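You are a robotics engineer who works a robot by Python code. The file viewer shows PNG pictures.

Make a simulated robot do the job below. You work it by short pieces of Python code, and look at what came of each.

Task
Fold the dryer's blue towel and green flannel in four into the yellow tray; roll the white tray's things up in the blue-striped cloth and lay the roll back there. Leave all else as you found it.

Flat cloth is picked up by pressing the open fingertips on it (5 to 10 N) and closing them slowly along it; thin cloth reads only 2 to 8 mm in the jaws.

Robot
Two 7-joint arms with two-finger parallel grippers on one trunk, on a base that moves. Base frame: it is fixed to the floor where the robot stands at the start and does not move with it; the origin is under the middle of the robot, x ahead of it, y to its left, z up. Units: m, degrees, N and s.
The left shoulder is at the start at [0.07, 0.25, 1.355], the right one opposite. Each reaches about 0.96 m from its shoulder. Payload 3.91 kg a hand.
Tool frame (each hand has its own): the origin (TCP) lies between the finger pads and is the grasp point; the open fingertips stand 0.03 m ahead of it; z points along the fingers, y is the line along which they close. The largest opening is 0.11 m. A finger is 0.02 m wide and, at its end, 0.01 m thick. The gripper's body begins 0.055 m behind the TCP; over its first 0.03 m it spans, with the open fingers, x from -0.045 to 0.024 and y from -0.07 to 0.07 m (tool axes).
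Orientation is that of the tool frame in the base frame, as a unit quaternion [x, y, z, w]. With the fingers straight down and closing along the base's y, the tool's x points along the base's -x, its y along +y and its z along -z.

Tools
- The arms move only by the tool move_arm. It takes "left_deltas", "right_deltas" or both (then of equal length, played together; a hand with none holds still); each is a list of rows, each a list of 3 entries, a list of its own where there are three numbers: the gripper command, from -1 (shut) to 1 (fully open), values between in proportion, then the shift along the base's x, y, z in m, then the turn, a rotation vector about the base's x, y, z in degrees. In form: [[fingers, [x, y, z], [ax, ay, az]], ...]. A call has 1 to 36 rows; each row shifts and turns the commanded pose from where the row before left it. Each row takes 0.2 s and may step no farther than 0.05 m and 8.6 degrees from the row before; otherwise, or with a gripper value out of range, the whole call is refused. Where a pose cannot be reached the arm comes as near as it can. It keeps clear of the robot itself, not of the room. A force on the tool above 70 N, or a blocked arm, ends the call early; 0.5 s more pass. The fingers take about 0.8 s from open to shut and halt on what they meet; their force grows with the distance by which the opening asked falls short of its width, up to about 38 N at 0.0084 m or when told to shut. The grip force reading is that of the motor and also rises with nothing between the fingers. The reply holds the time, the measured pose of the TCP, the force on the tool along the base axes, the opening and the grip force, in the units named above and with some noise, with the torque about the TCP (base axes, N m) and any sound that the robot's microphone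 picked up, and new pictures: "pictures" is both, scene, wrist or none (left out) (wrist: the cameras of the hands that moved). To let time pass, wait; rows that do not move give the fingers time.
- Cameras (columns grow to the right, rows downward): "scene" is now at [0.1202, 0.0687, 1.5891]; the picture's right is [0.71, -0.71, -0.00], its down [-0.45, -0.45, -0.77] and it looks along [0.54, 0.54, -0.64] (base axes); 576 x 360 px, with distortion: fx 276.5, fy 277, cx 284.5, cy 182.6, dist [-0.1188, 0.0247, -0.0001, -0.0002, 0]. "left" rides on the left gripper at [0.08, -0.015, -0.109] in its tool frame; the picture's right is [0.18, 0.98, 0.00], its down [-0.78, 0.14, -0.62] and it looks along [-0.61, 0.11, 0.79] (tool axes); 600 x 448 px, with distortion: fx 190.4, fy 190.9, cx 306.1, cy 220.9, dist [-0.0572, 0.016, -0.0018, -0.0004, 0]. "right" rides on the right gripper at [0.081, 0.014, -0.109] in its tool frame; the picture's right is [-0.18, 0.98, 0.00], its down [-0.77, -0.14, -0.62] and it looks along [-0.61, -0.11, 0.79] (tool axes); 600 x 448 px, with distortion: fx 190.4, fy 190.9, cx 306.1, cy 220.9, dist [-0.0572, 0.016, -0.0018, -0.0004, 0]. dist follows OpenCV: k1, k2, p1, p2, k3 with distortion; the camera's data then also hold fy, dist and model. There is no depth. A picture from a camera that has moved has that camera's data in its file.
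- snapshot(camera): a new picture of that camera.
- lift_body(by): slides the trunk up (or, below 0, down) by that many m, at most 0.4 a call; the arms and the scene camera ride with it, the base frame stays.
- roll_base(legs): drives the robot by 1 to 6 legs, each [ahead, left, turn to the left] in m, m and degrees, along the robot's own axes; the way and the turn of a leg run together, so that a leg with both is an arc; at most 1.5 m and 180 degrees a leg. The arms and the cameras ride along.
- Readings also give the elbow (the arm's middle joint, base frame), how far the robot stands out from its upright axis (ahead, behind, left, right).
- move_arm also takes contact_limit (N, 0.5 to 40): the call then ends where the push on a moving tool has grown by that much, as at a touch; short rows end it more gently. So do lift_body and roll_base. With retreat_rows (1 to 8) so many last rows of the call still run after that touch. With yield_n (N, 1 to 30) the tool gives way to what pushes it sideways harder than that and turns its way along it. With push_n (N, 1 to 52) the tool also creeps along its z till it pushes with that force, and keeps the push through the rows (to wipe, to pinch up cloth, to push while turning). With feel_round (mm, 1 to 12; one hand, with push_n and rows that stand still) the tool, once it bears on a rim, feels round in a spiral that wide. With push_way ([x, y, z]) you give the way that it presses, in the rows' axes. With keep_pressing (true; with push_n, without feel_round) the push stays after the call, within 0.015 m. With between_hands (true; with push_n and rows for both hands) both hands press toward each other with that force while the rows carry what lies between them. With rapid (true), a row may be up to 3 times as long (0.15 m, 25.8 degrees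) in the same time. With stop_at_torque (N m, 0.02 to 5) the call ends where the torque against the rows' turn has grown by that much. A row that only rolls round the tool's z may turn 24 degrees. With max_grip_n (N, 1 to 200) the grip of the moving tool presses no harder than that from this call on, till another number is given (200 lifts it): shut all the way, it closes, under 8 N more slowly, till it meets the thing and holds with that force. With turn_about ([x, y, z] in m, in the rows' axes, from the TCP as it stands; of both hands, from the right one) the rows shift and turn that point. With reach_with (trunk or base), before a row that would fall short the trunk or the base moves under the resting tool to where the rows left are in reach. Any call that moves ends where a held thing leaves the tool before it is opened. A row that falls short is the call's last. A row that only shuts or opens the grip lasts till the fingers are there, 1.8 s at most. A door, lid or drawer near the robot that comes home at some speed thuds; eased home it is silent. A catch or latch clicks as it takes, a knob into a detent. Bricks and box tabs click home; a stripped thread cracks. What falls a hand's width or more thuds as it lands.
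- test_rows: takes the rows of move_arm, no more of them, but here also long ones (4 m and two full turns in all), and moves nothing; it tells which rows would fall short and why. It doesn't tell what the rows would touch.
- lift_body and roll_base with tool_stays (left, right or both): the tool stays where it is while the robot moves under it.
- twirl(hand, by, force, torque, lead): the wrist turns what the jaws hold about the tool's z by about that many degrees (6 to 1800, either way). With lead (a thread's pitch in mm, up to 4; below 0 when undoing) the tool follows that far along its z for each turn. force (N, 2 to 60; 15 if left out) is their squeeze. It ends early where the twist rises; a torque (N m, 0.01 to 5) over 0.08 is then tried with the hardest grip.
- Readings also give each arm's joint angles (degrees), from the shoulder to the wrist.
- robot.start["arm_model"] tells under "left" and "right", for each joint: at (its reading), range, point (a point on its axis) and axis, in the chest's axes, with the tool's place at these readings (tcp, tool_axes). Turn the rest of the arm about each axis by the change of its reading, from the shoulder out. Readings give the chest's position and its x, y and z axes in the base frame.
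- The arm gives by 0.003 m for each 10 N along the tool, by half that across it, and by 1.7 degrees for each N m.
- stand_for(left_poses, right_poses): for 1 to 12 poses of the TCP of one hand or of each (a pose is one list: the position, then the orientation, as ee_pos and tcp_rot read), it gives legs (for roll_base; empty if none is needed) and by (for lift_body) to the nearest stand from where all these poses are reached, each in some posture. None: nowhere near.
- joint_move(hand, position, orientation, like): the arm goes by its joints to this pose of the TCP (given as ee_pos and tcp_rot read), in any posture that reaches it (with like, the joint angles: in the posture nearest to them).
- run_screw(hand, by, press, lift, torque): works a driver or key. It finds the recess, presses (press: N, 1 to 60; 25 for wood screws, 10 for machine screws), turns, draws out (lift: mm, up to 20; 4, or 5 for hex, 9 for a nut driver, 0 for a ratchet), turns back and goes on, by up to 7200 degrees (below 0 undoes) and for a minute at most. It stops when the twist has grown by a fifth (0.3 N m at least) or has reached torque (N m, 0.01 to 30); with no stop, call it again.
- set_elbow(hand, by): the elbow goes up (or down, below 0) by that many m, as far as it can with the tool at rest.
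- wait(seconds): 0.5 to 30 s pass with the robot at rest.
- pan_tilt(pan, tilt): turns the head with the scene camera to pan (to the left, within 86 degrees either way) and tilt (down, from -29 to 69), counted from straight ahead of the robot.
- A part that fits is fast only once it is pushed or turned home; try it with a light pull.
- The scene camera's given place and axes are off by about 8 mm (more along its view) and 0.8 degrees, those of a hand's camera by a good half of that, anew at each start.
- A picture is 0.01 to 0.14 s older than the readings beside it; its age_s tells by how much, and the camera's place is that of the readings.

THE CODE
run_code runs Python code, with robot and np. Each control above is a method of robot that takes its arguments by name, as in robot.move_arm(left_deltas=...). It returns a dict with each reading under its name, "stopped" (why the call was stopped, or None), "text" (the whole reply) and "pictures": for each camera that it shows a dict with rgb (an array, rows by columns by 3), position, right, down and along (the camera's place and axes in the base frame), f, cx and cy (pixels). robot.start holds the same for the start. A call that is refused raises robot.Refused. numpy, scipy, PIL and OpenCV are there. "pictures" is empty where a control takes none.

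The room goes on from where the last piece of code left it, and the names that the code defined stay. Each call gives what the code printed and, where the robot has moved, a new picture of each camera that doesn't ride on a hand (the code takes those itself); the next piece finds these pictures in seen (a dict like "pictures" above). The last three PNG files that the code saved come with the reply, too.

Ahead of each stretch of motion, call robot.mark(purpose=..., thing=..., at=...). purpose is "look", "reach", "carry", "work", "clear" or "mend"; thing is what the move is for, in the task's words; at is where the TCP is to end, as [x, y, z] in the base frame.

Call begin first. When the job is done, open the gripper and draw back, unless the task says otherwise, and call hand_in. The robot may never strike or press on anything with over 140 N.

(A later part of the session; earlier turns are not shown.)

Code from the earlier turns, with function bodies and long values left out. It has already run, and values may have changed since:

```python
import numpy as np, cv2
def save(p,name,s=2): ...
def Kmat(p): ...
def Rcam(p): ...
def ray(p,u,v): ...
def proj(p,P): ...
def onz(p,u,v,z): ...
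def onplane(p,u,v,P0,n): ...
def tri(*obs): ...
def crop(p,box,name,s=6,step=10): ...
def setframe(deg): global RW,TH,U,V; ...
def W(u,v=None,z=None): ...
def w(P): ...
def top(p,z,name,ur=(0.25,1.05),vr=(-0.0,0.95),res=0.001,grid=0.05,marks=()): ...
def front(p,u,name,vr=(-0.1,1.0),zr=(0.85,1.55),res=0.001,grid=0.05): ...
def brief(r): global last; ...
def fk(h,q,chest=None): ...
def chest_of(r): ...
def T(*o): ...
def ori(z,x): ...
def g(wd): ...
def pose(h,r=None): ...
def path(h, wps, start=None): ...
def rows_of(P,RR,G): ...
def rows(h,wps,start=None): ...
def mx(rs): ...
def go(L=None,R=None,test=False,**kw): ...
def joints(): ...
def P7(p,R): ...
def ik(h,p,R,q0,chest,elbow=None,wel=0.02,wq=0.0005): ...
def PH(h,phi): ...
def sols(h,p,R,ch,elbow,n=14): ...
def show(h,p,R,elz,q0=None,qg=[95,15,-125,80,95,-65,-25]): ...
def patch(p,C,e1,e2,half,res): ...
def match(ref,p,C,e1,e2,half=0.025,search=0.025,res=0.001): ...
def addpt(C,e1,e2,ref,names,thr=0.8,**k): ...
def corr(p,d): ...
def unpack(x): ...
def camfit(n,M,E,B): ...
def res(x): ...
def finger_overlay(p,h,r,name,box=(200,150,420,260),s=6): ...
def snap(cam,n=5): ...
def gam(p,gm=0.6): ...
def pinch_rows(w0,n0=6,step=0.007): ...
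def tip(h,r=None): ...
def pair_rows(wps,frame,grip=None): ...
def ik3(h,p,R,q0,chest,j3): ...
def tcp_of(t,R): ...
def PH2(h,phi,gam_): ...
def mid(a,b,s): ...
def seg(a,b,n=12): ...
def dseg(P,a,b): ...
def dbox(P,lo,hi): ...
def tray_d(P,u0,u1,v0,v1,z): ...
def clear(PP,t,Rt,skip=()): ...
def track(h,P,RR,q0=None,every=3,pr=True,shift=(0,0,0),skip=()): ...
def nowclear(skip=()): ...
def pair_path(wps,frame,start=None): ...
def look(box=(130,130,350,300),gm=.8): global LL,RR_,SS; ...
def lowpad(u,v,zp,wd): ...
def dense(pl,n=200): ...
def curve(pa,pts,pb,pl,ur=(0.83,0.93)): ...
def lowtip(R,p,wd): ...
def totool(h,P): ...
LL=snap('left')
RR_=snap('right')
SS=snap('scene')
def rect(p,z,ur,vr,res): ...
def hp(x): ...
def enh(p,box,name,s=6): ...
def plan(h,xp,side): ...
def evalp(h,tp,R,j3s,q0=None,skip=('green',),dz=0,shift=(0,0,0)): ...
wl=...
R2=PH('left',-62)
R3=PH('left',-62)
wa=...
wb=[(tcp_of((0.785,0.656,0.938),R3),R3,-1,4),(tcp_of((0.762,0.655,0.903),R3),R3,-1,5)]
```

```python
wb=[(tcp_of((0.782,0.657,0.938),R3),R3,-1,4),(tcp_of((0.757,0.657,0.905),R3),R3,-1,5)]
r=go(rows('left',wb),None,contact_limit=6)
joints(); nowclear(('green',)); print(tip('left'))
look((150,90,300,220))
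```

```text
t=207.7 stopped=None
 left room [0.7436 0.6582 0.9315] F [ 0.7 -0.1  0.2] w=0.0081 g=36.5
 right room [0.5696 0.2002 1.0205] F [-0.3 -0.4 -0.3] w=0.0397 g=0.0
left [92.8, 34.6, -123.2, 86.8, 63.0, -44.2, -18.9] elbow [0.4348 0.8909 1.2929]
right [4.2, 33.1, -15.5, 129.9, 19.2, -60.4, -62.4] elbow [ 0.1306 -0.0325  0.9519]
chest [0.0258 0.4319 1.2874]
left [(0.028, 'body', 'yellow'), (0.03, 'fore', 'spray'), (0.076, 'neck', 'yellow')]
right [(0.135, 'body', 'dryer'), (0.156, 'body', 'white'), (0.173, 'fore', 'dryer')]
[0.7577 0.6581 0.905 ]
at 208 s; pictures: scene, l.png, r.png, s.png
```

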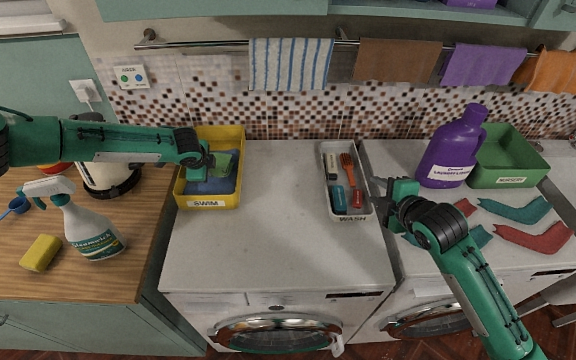

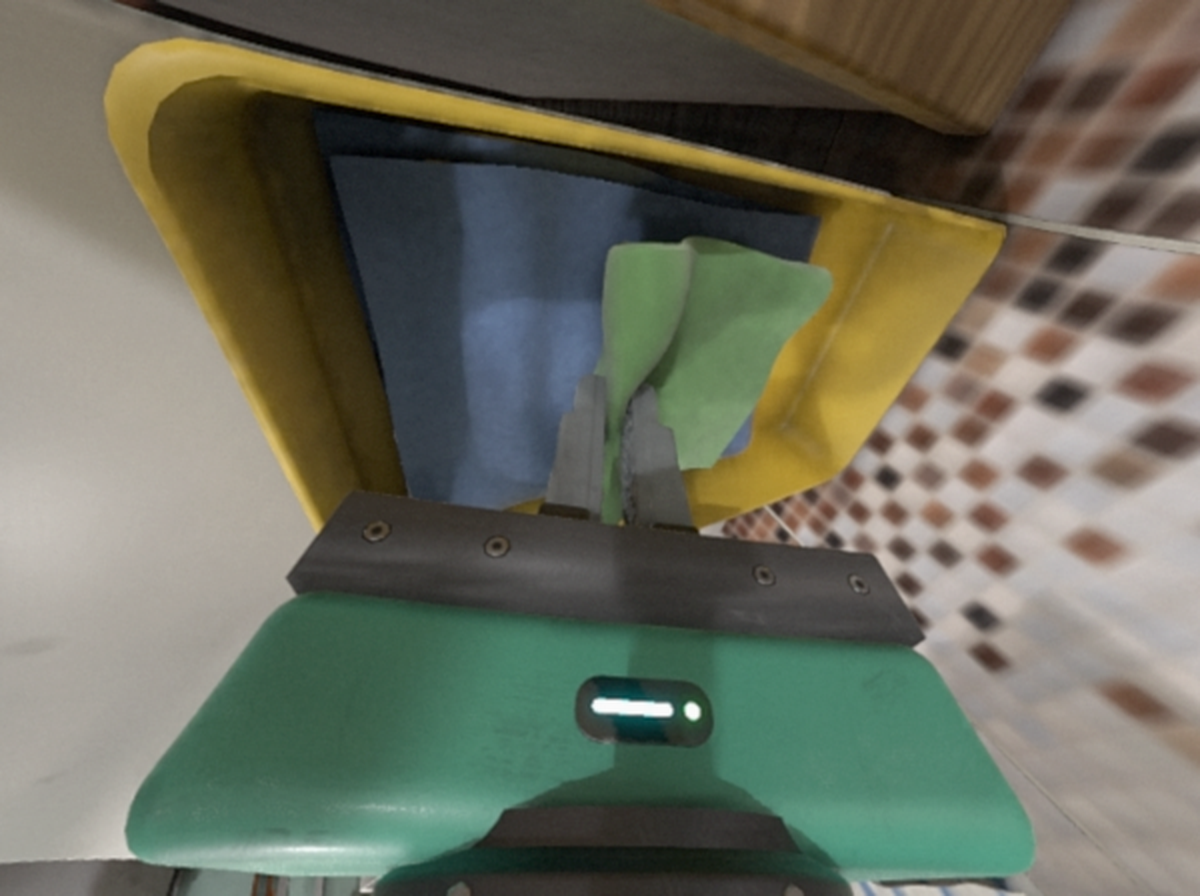

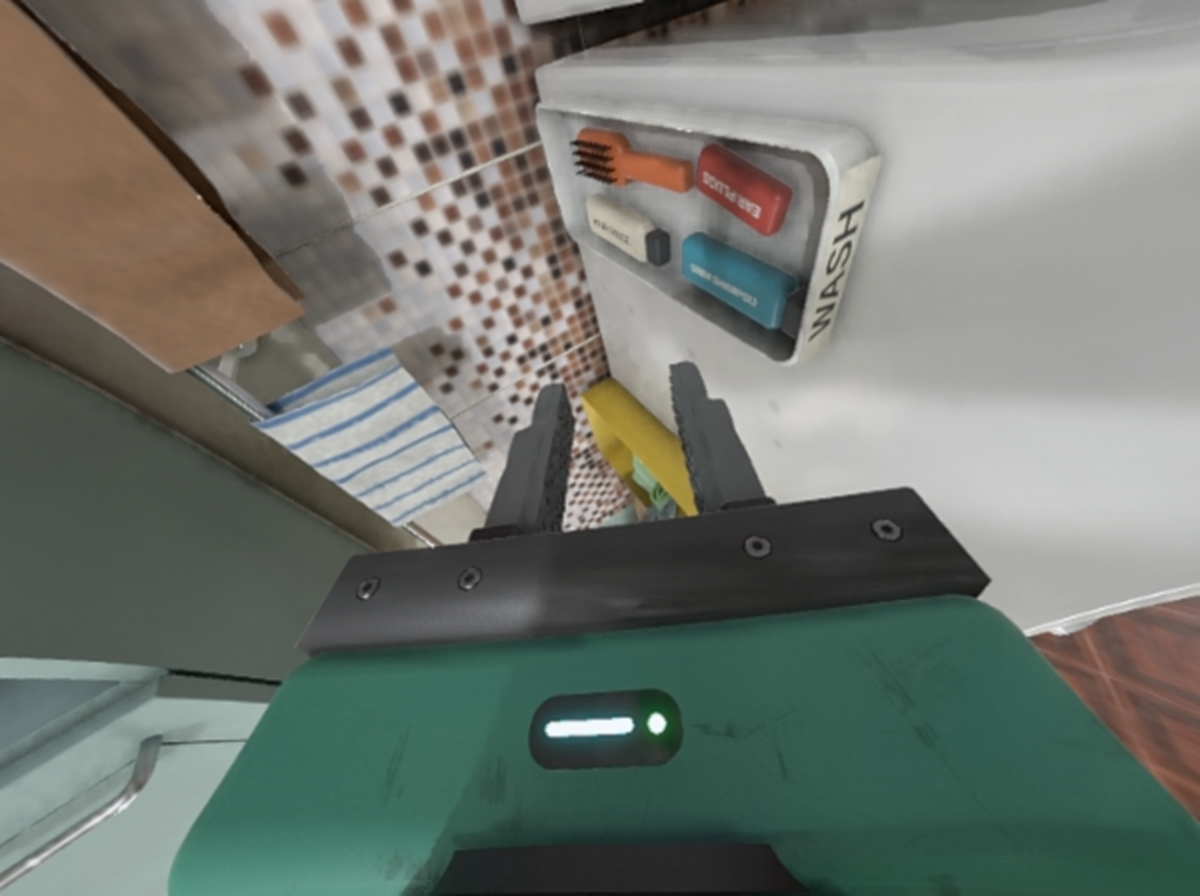

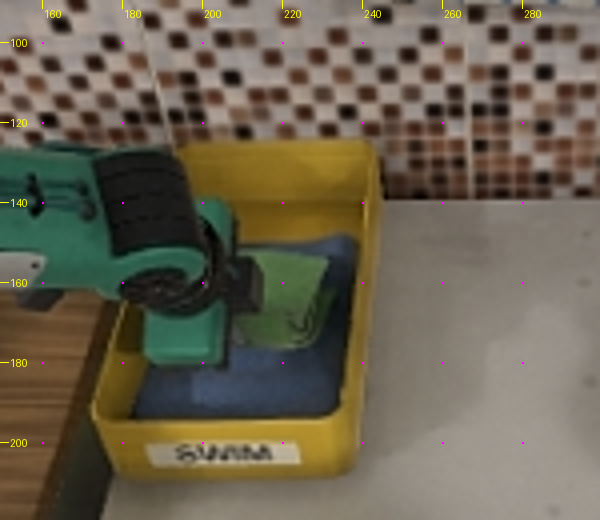

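```python
wc=[(tcp_of((0.755,0.657,0.906),R3),R3,g(0.032),3),(tcp_of((0.737,0.656,0.935),R3),R3,g(0.034),4),(tcp_of((0.715,0.64,0.975),R3),R3,g(0.036),4)]
track('left',*path('left',wc)[:2],skip=('green',),every=2)
robot.mark(purpose='clear',thing='green flannel',at=list(W(*wc[-1][0])))
r=go(rows('left',wc),None)
joints(); nowclear(('green',)); print(tip('left'))
look((150,90,300,220))
```

```text
left 2 [  93   34 -123   86   64  -44  -20] 0.000 el [0.44 0.89 1.29] [(0.026, 'body', 'yellow'), (0.028, 'fore', 'spray')]
left 4 [  93   35 -123   87   63  -45  -19] 0.000 el [0.43 0.89 1.3 ] [(0.03, 'body', 'yellow'), (0.031, 'fore', 'spray')]
left 6 [  95   36 -123   91   63  -46  -18] 0.000 el [0.43 0.9  1.31] [(0.038, 'fore', 'spray'), (0.048, 'body', 'yellow')]
left 8 [  97   37 -123   94   63  -48  -17] 0.000 el [0.42 0.91 1.32] [(0.048, 'fore', 'spray'), (0.069, 'body', 'yellow')]
left 10 [  99   38 -123   97   64  -50  -16] 0.000 el [0.42 0.91 1.33] [(0.062, 'fore', 'spray'), (0.091, 'body', 'yellow')]
left 11 [ 100   38 -122   99   64  -52  -15] 0.000 el [0.42 0.91 1.33] [(0.071, 'fore', 'spray'), (0.104, 'body', 'yellow')]
  worst (0.025, 'body', 'yellow')
t=210.4 stopped=None
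 left room [0.7003 0.639  1.0019] F [ 0.3 -0.   0. ] w=0.0354 g=0.1
 right room [0.5694 0.1999 1.0203] F [-0.4 -0.3 -0.3] w=0.0397 g=0.0
left [101.3, 37.7, -123.3, 99.6, 63.9, -51.7, -14.3] elbow [0.4185 0.9097 1.34  ]
right [4.3, 33.1, -15.5, 129.9, 19.3, -60.5, -62.4] elbow [ 0.1305 -0.0326  0.9512]
chest [0.0253 0.4319 1.2865]
left [(0.076, 'fore', 'spray'), (0.108, 'body', 'yellow'), (0.119, 'cam', 'kettle')]
right [(0.135, 'body', 'dryer'), (0.156, 'body', 'white'), (0.173, 'fore', 'dryer')]
[0.7144 0.6392 0.9754]
at 210 s; pictures: scene, l.png, r.png, s.png
```

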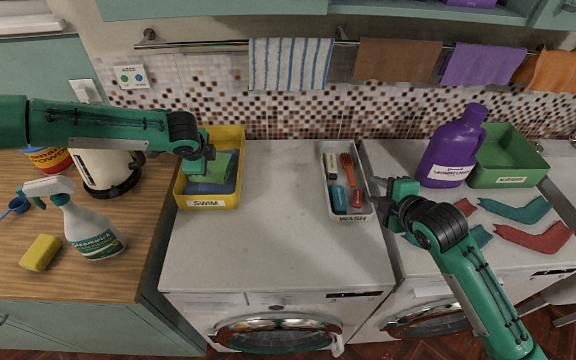

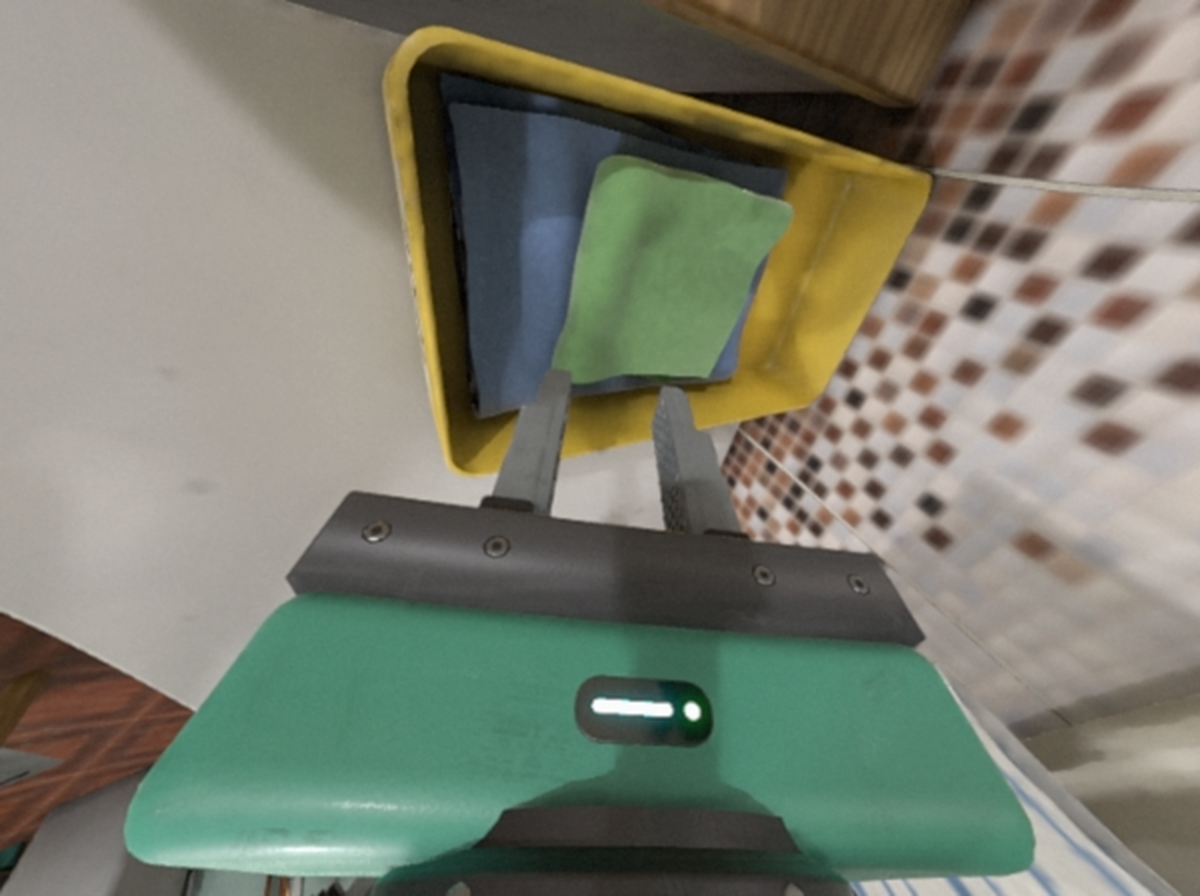

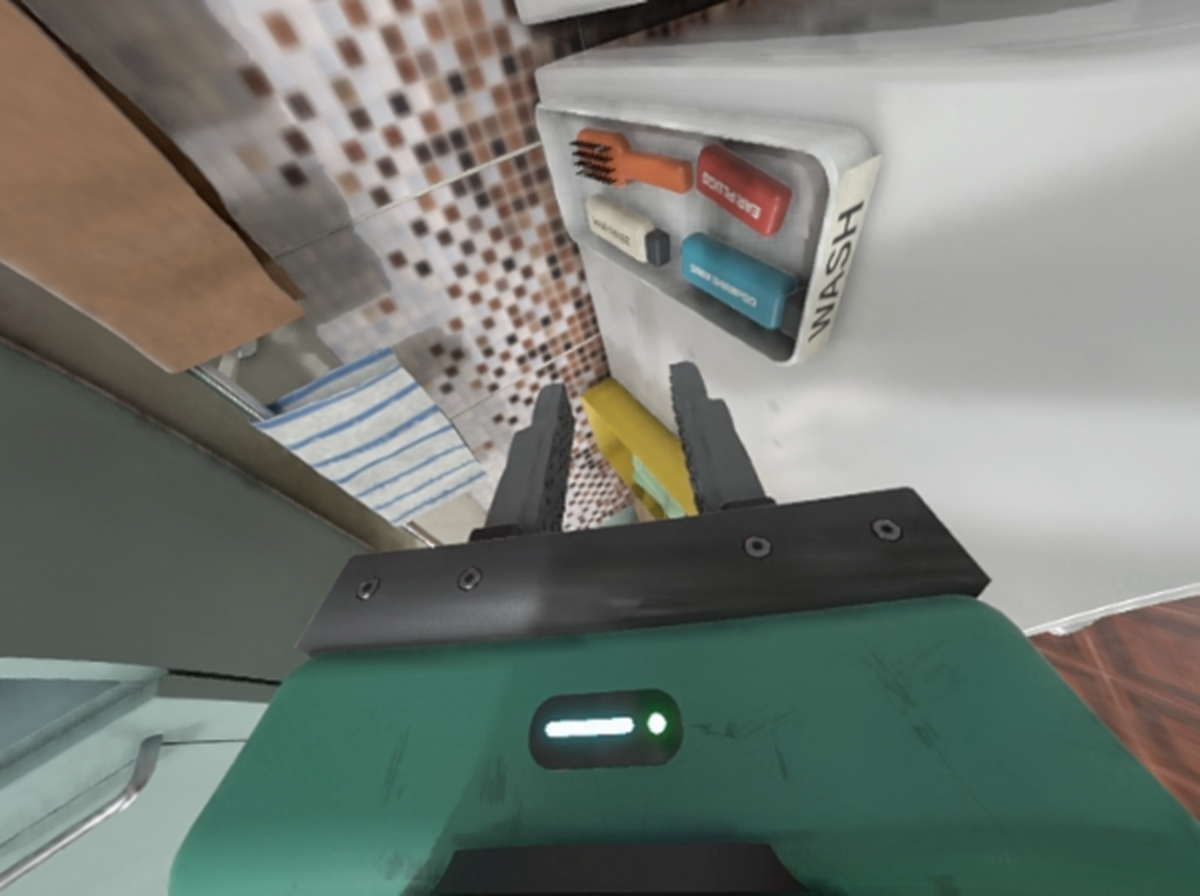

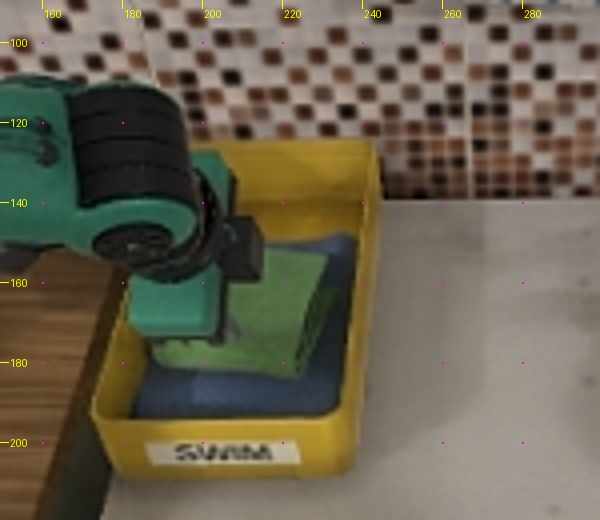

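```python
top(LL,0.905,'tl.png',ur=(0.64,0.98),vr=(0.53,0.78),res=0.0005,grid=0.02)
S8=snap('scene',12)
crop(gam(S8,0.7),(175,135,245,200),'s.png',14,5)
print(T((LL,355,188),(SS,231,153)))
print(T((LL,302,80),(SS,188.5,178)))
print(T((LL,284,193),(SS,223,181)))
crop(RR_,(295,200,355,275),'r.png',12,10)
```

```text
(array([0.8498, 0.5938, 0.8999]), [0.0004, 0.0004])
(array([0.7376, 0.7151, 0.8956]), [0.0023, 0.0023])
(array([0.7249, 0.6018, 0.9022]), [0.0032, 0.0032])
at 210 s; pictures: tl.png, s.png, r.png
```

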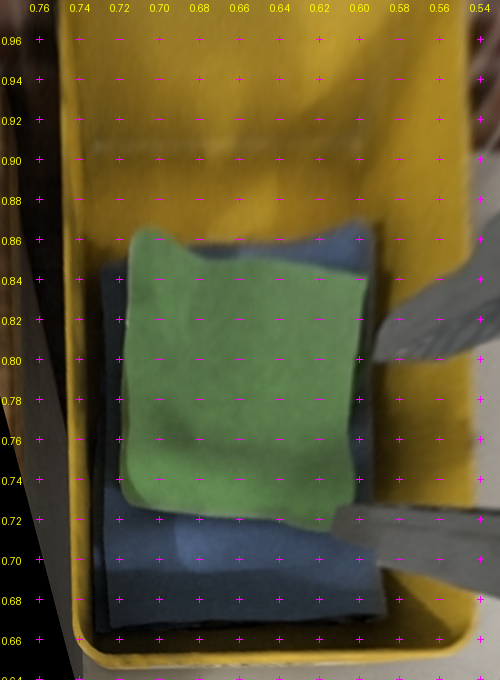

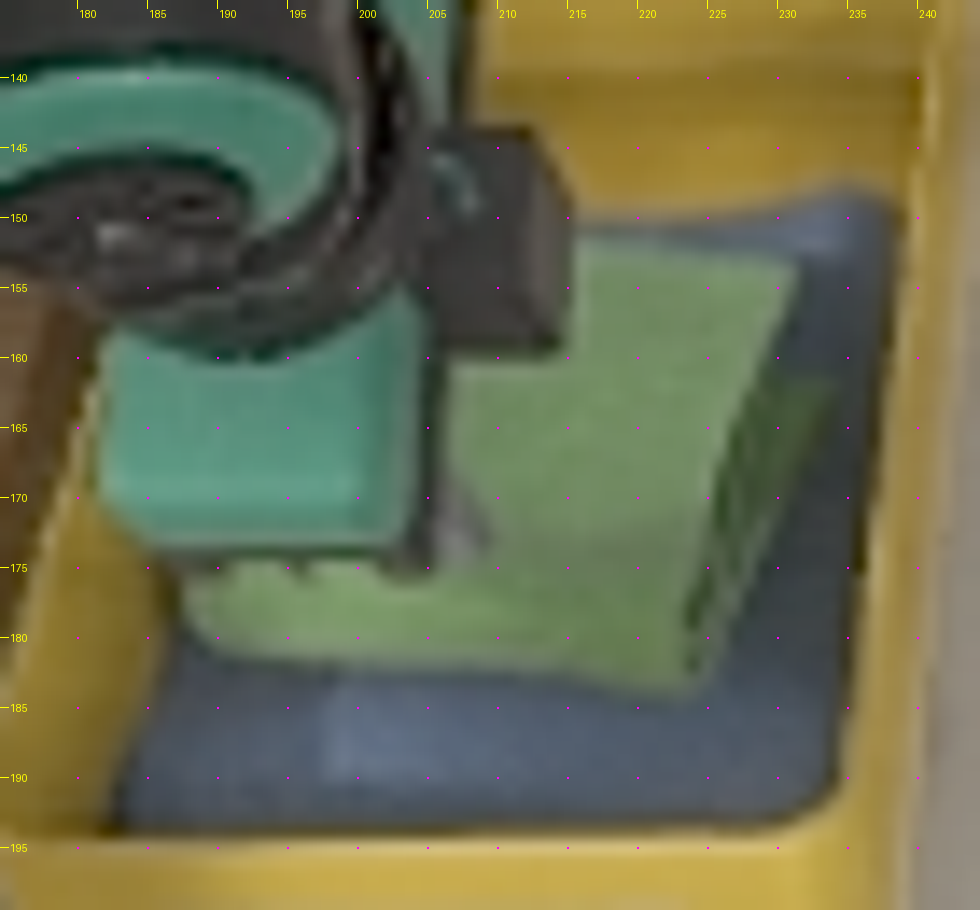

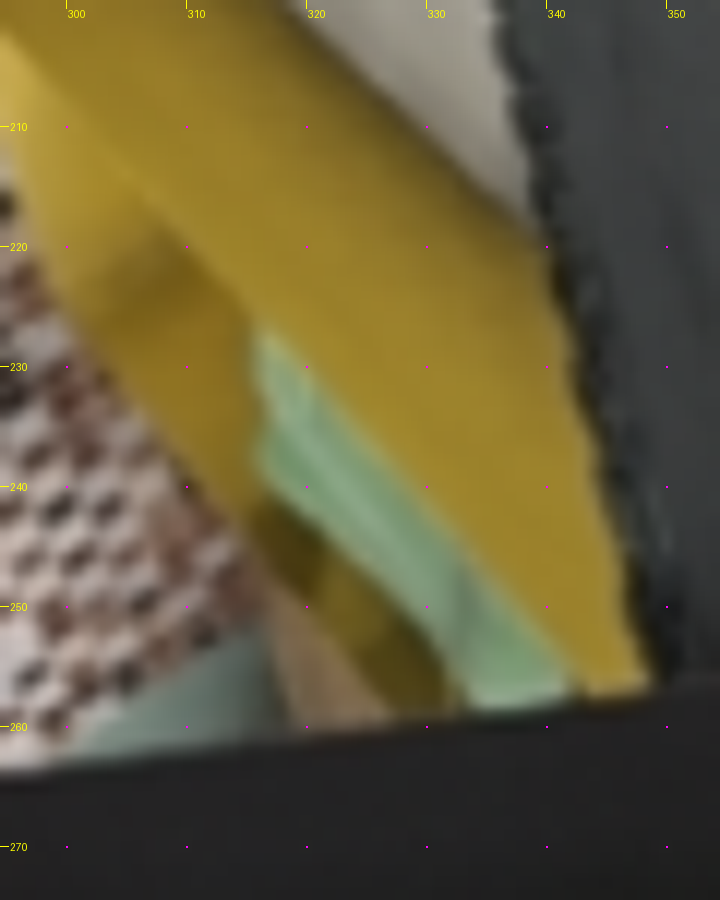

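```python
RT=snap('right',16); S8=snap('scene',16)
crop(RT,(260,25,450,195),'r.png',6,10)
crop(gam(S8,0.8),(310,130,385,230),'s.png',10,5)
crop(RT,(110,150,260,280),'l.png',8,10)
```

```text
at 210 s; pictures: r.png, s.png, l.png
```

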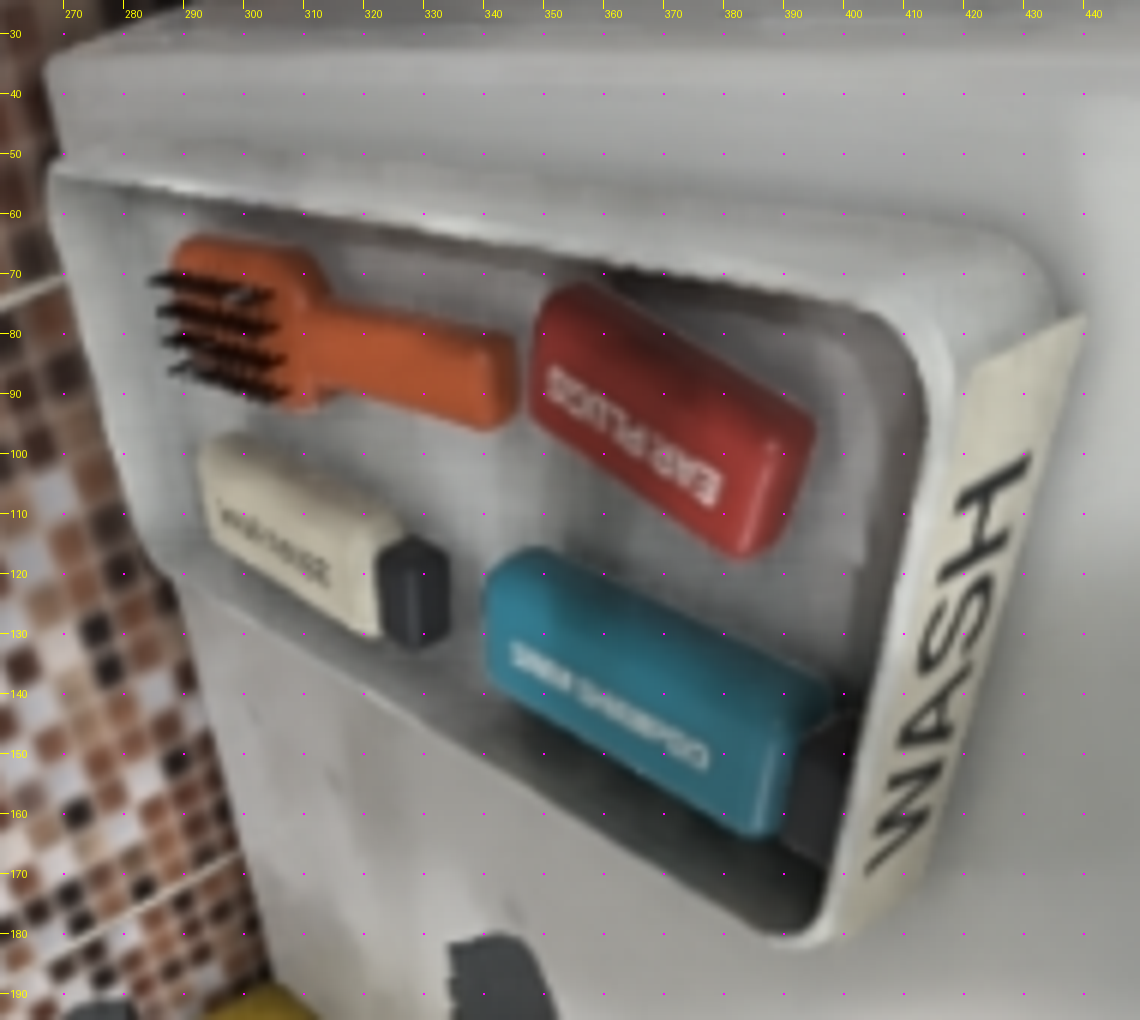

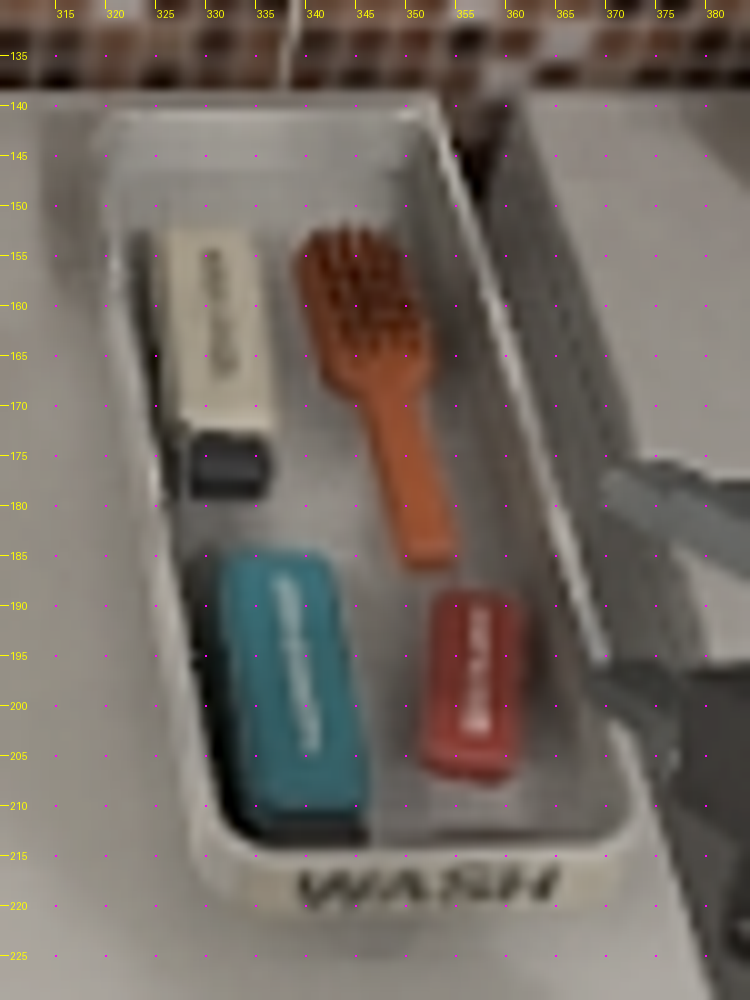

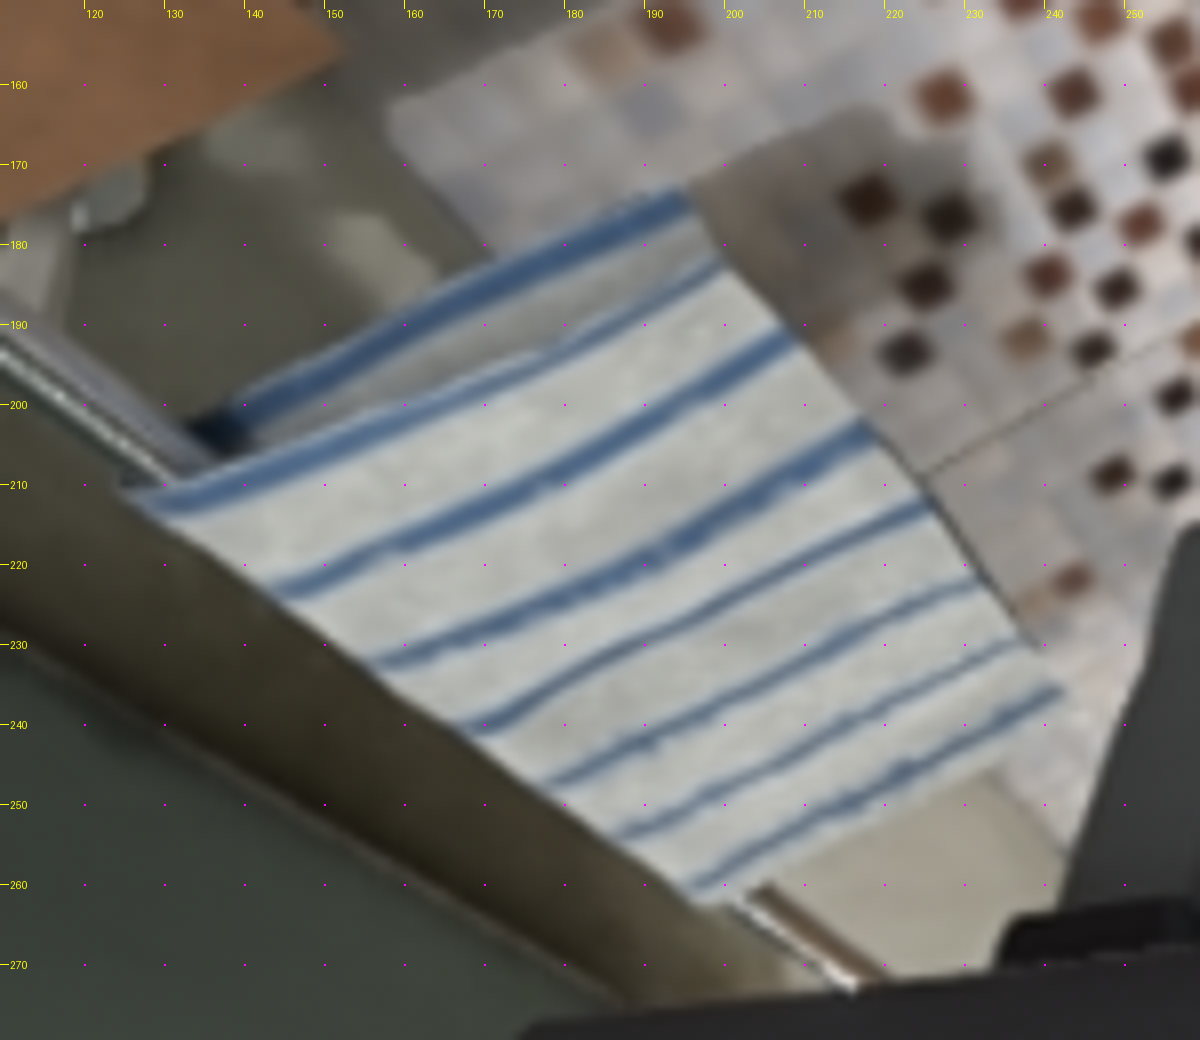

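```python
for n,a,b in [('teal1',(344.5,133.5),(337.8,187)),('teal2',(377,151),(340.8,204.5)),('red1',(351,88),(357.5,190.3)),('red2',(379,106),(357,202.8)),('cr1',(296,109.5),(331,154.5)),('cr2',(314,121),(332,167)),('bh',(340,89),(352,184)),('cap',(327.5,124),(332.5,176))]:
    print(n,T((RT,*a),(S8,*b)))
top(RT,0.878,'r.png',ur=(0.58,0.98),vr=(0.12,0.32),res=0.0004,grid=0.02)
top(S8,0.878,'s.png',ur=(0.58,0.98),vr=(0.12,0.32),res=0.0004,grid=0.02)
print('stripe corners')
crop(gam(S8,0.8),(240,28,345,100),'l.png',10,5)
```

```text
teal1 (array([0.7117, 0.254 , 0.876 ]), [0.0051, 0.0051])
teal2 (array([0.6444, 0.2538, 0.8763]), [0.0045, 0.0045])
red1 (array([0.7046, 0.1922, 0.8691]), [0.0046, 0.0046])
red2 (array([0.6558, 0.2022, 0.8692]), [0.0044, 0.0044])
cr1 (array([0.8615, 0.2572, 0.8752]), [0.0052, 0.0052])
cr2 (array([0.7992, 0.2617, 0.8752]), [0.0058, 0.0058])
bh (array([0.7381, 0.2022, 0.8605]), [0.005, 0.005])
cap (array([0.769 , 0.2619, 0.8656]), [0.0046, 0.0046])
stripe corners
at 210 s; pictures: r.png, s.png, l.png
```

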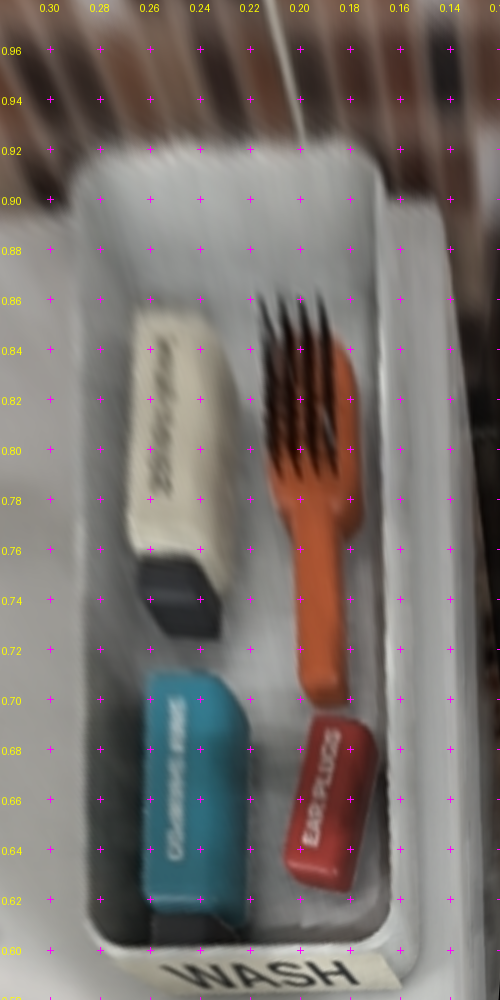

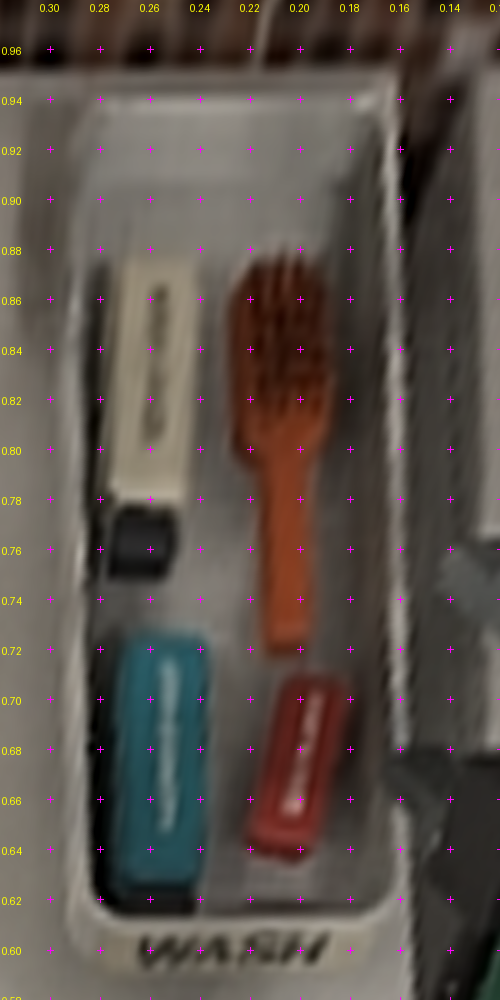

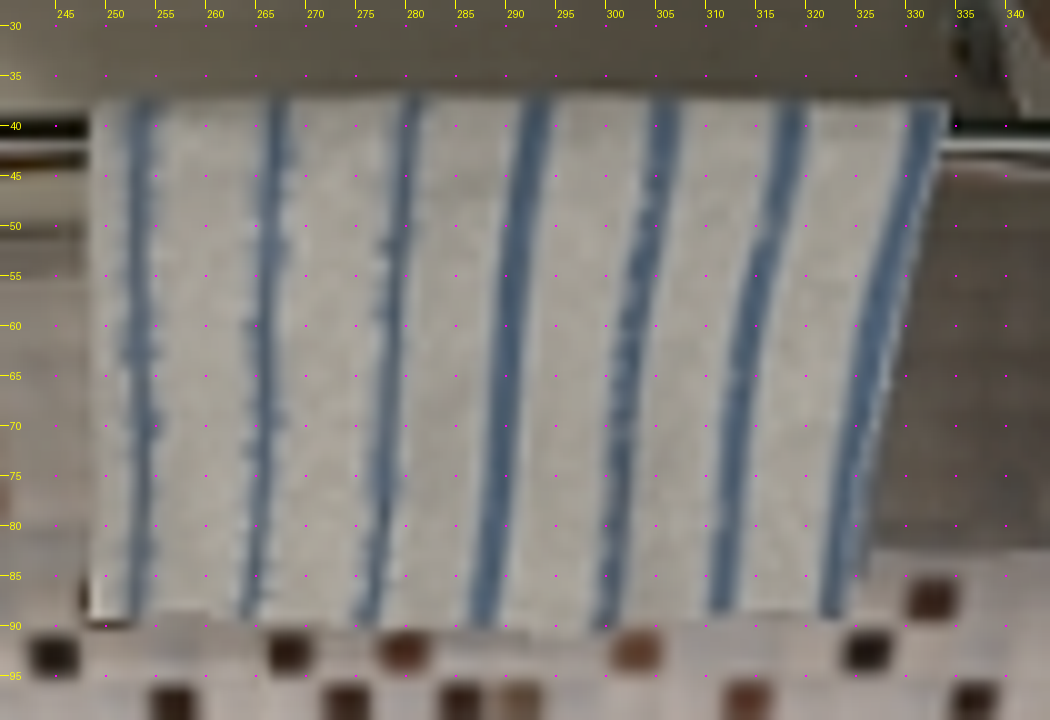

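```python
from scipy.optimize import minimize
from PIL import Image, ImageDraw
def sdbox(P,c,hw,r):
    d=np.abs(P-c)-(np.array(hw)-r); o=np.maximum(d,0); n=np.linalg.norm(o,axis=1)
    sd=n+np.minimum(d.max(1),0)-r
    gq=np.where(n[:,None]>0,o/np.maximum(n,1e-12)[:,None],(d==d.max(1)[:,None])*1.0)*np.sign(P-c)
    return sd,gq
def flap(Lf,Lg,boxes,x0,th0,ds=0.005):
    # flap leaves the pinned point x0 heading -x, on the floor; returns equilibrium nearest to th0
    n=int(round(Lf/ds)); th=np.interp(np.linspace(0,1,n),np.linspace(0,1,len(th0)),th0)
    def pts(th): return np.array([x0,0.002])+np.cumsum(ds*np.c_[np.cos(th),np.sin(th)],0)
    def E(th):
        P=pts(th); d=np.diff(np.r_[np.pi,th]); e=0.5*Lg**3*np.sum(d*d)/ds
        gth=Lg**3/ds*(d-np.r_[d[1:],0]); e+=ds*P[:,1].sum(); F=np.zeros_like(P); F[:,1]+=ds
        k=300.; pen=np.minimum(P[:,1]-0.002,0); e+=0.5*k*(pen**2).sum(); F[:,1]+=k*pen
        for c,hw,r in boxes:
            sd,gq=sdbox(P,np.array(c),hw,r); pen=np.minimum(sd-0.002,0); e+=0.5*k*(pen**2).sum(); F+=k*pen[:,None]*gq
        Fc=np.cumsum(F[::-1],0)[::-1]; gth=gth+ds*(-np.sin(th)*Fc[:,0]+np.cos(th)*Fc[:,1])
        return e*1e3,gth*1e3
    for it in range(40):
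        s=minimize(E,th,jac=True,method='L-BFGS-B',bounds=[(a-0.1,a+0.1) for a in th],options=dict(maxiter=200))
        if np.abs(s.x-th).max()<0.01: th=s.x; break
        th=s.x
    return np.r_[[[x0,0.002]],pts(th)]
def draw(cases,name):
    Wd,Hd=300,170; im=Image.new('RGB',(Wd*4,Hd*((len(cases)+3)//4)),'white'); d=ImageDraw.Draw(im)
    for i,(t,boxes,curves) in enumerate(cases):
        ox,oy=(i%4)*Wd+150,(i//4)*Hd+160; s=1300
        for c,hw,r in boxes: d.rectangle([ox+(c[0]-hw[0])*s,oy-(c[1]+hw[1])*s,ox+(c[0]+hw[0])*s,oy-(c[1]-hw[1])*s],outline='gray')
        for P in curves: d.line([(ox+x*s,oy-y*s) for x,y in P],fill='blue',width=3)
        d.text((ox-140,oy-150),t,fill='black')
    im.save(name)
teal=((0.0375,0.016),(0.0175,0.012),0.005); cream=((0.0375,0.04),(0.0165,0.012),0.005); hand=((0.01,0.01),(0.01,0.006),0.003)
A=[hand,teal,cream]; B=[((0.055-c[0],c[1]),hw,r) for c,hw,r in A]
C=[((0.0175,0.016),(0.0175,0.012),0.005),((0.0515,0.016),(0.0165,0.012),0.005),((0.034,0.037),(0.01,0.006),0.003)]
cases=[]
for nm,bx in [('ramp',A),('wall',B),('flat',C)]:
    for Lg in (0.026,0.02):
        for Lf in (0.095,0.11,0.125,0.145):
            th0=np.radians(np.interp(np.linspace(0,Lf,30),[0,0.015,0.05,0.07,0.2],[170,95,75,0,-10]))
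            cases.append(('%s Lg %.3f L %.3f'%(nm,Lg,Lf),bx,[flap(Lf,Lg,bx,0.003,th0)]))
draw(cases,'sim.png')
```

```text
at 210 s; pictures: sim.png
```

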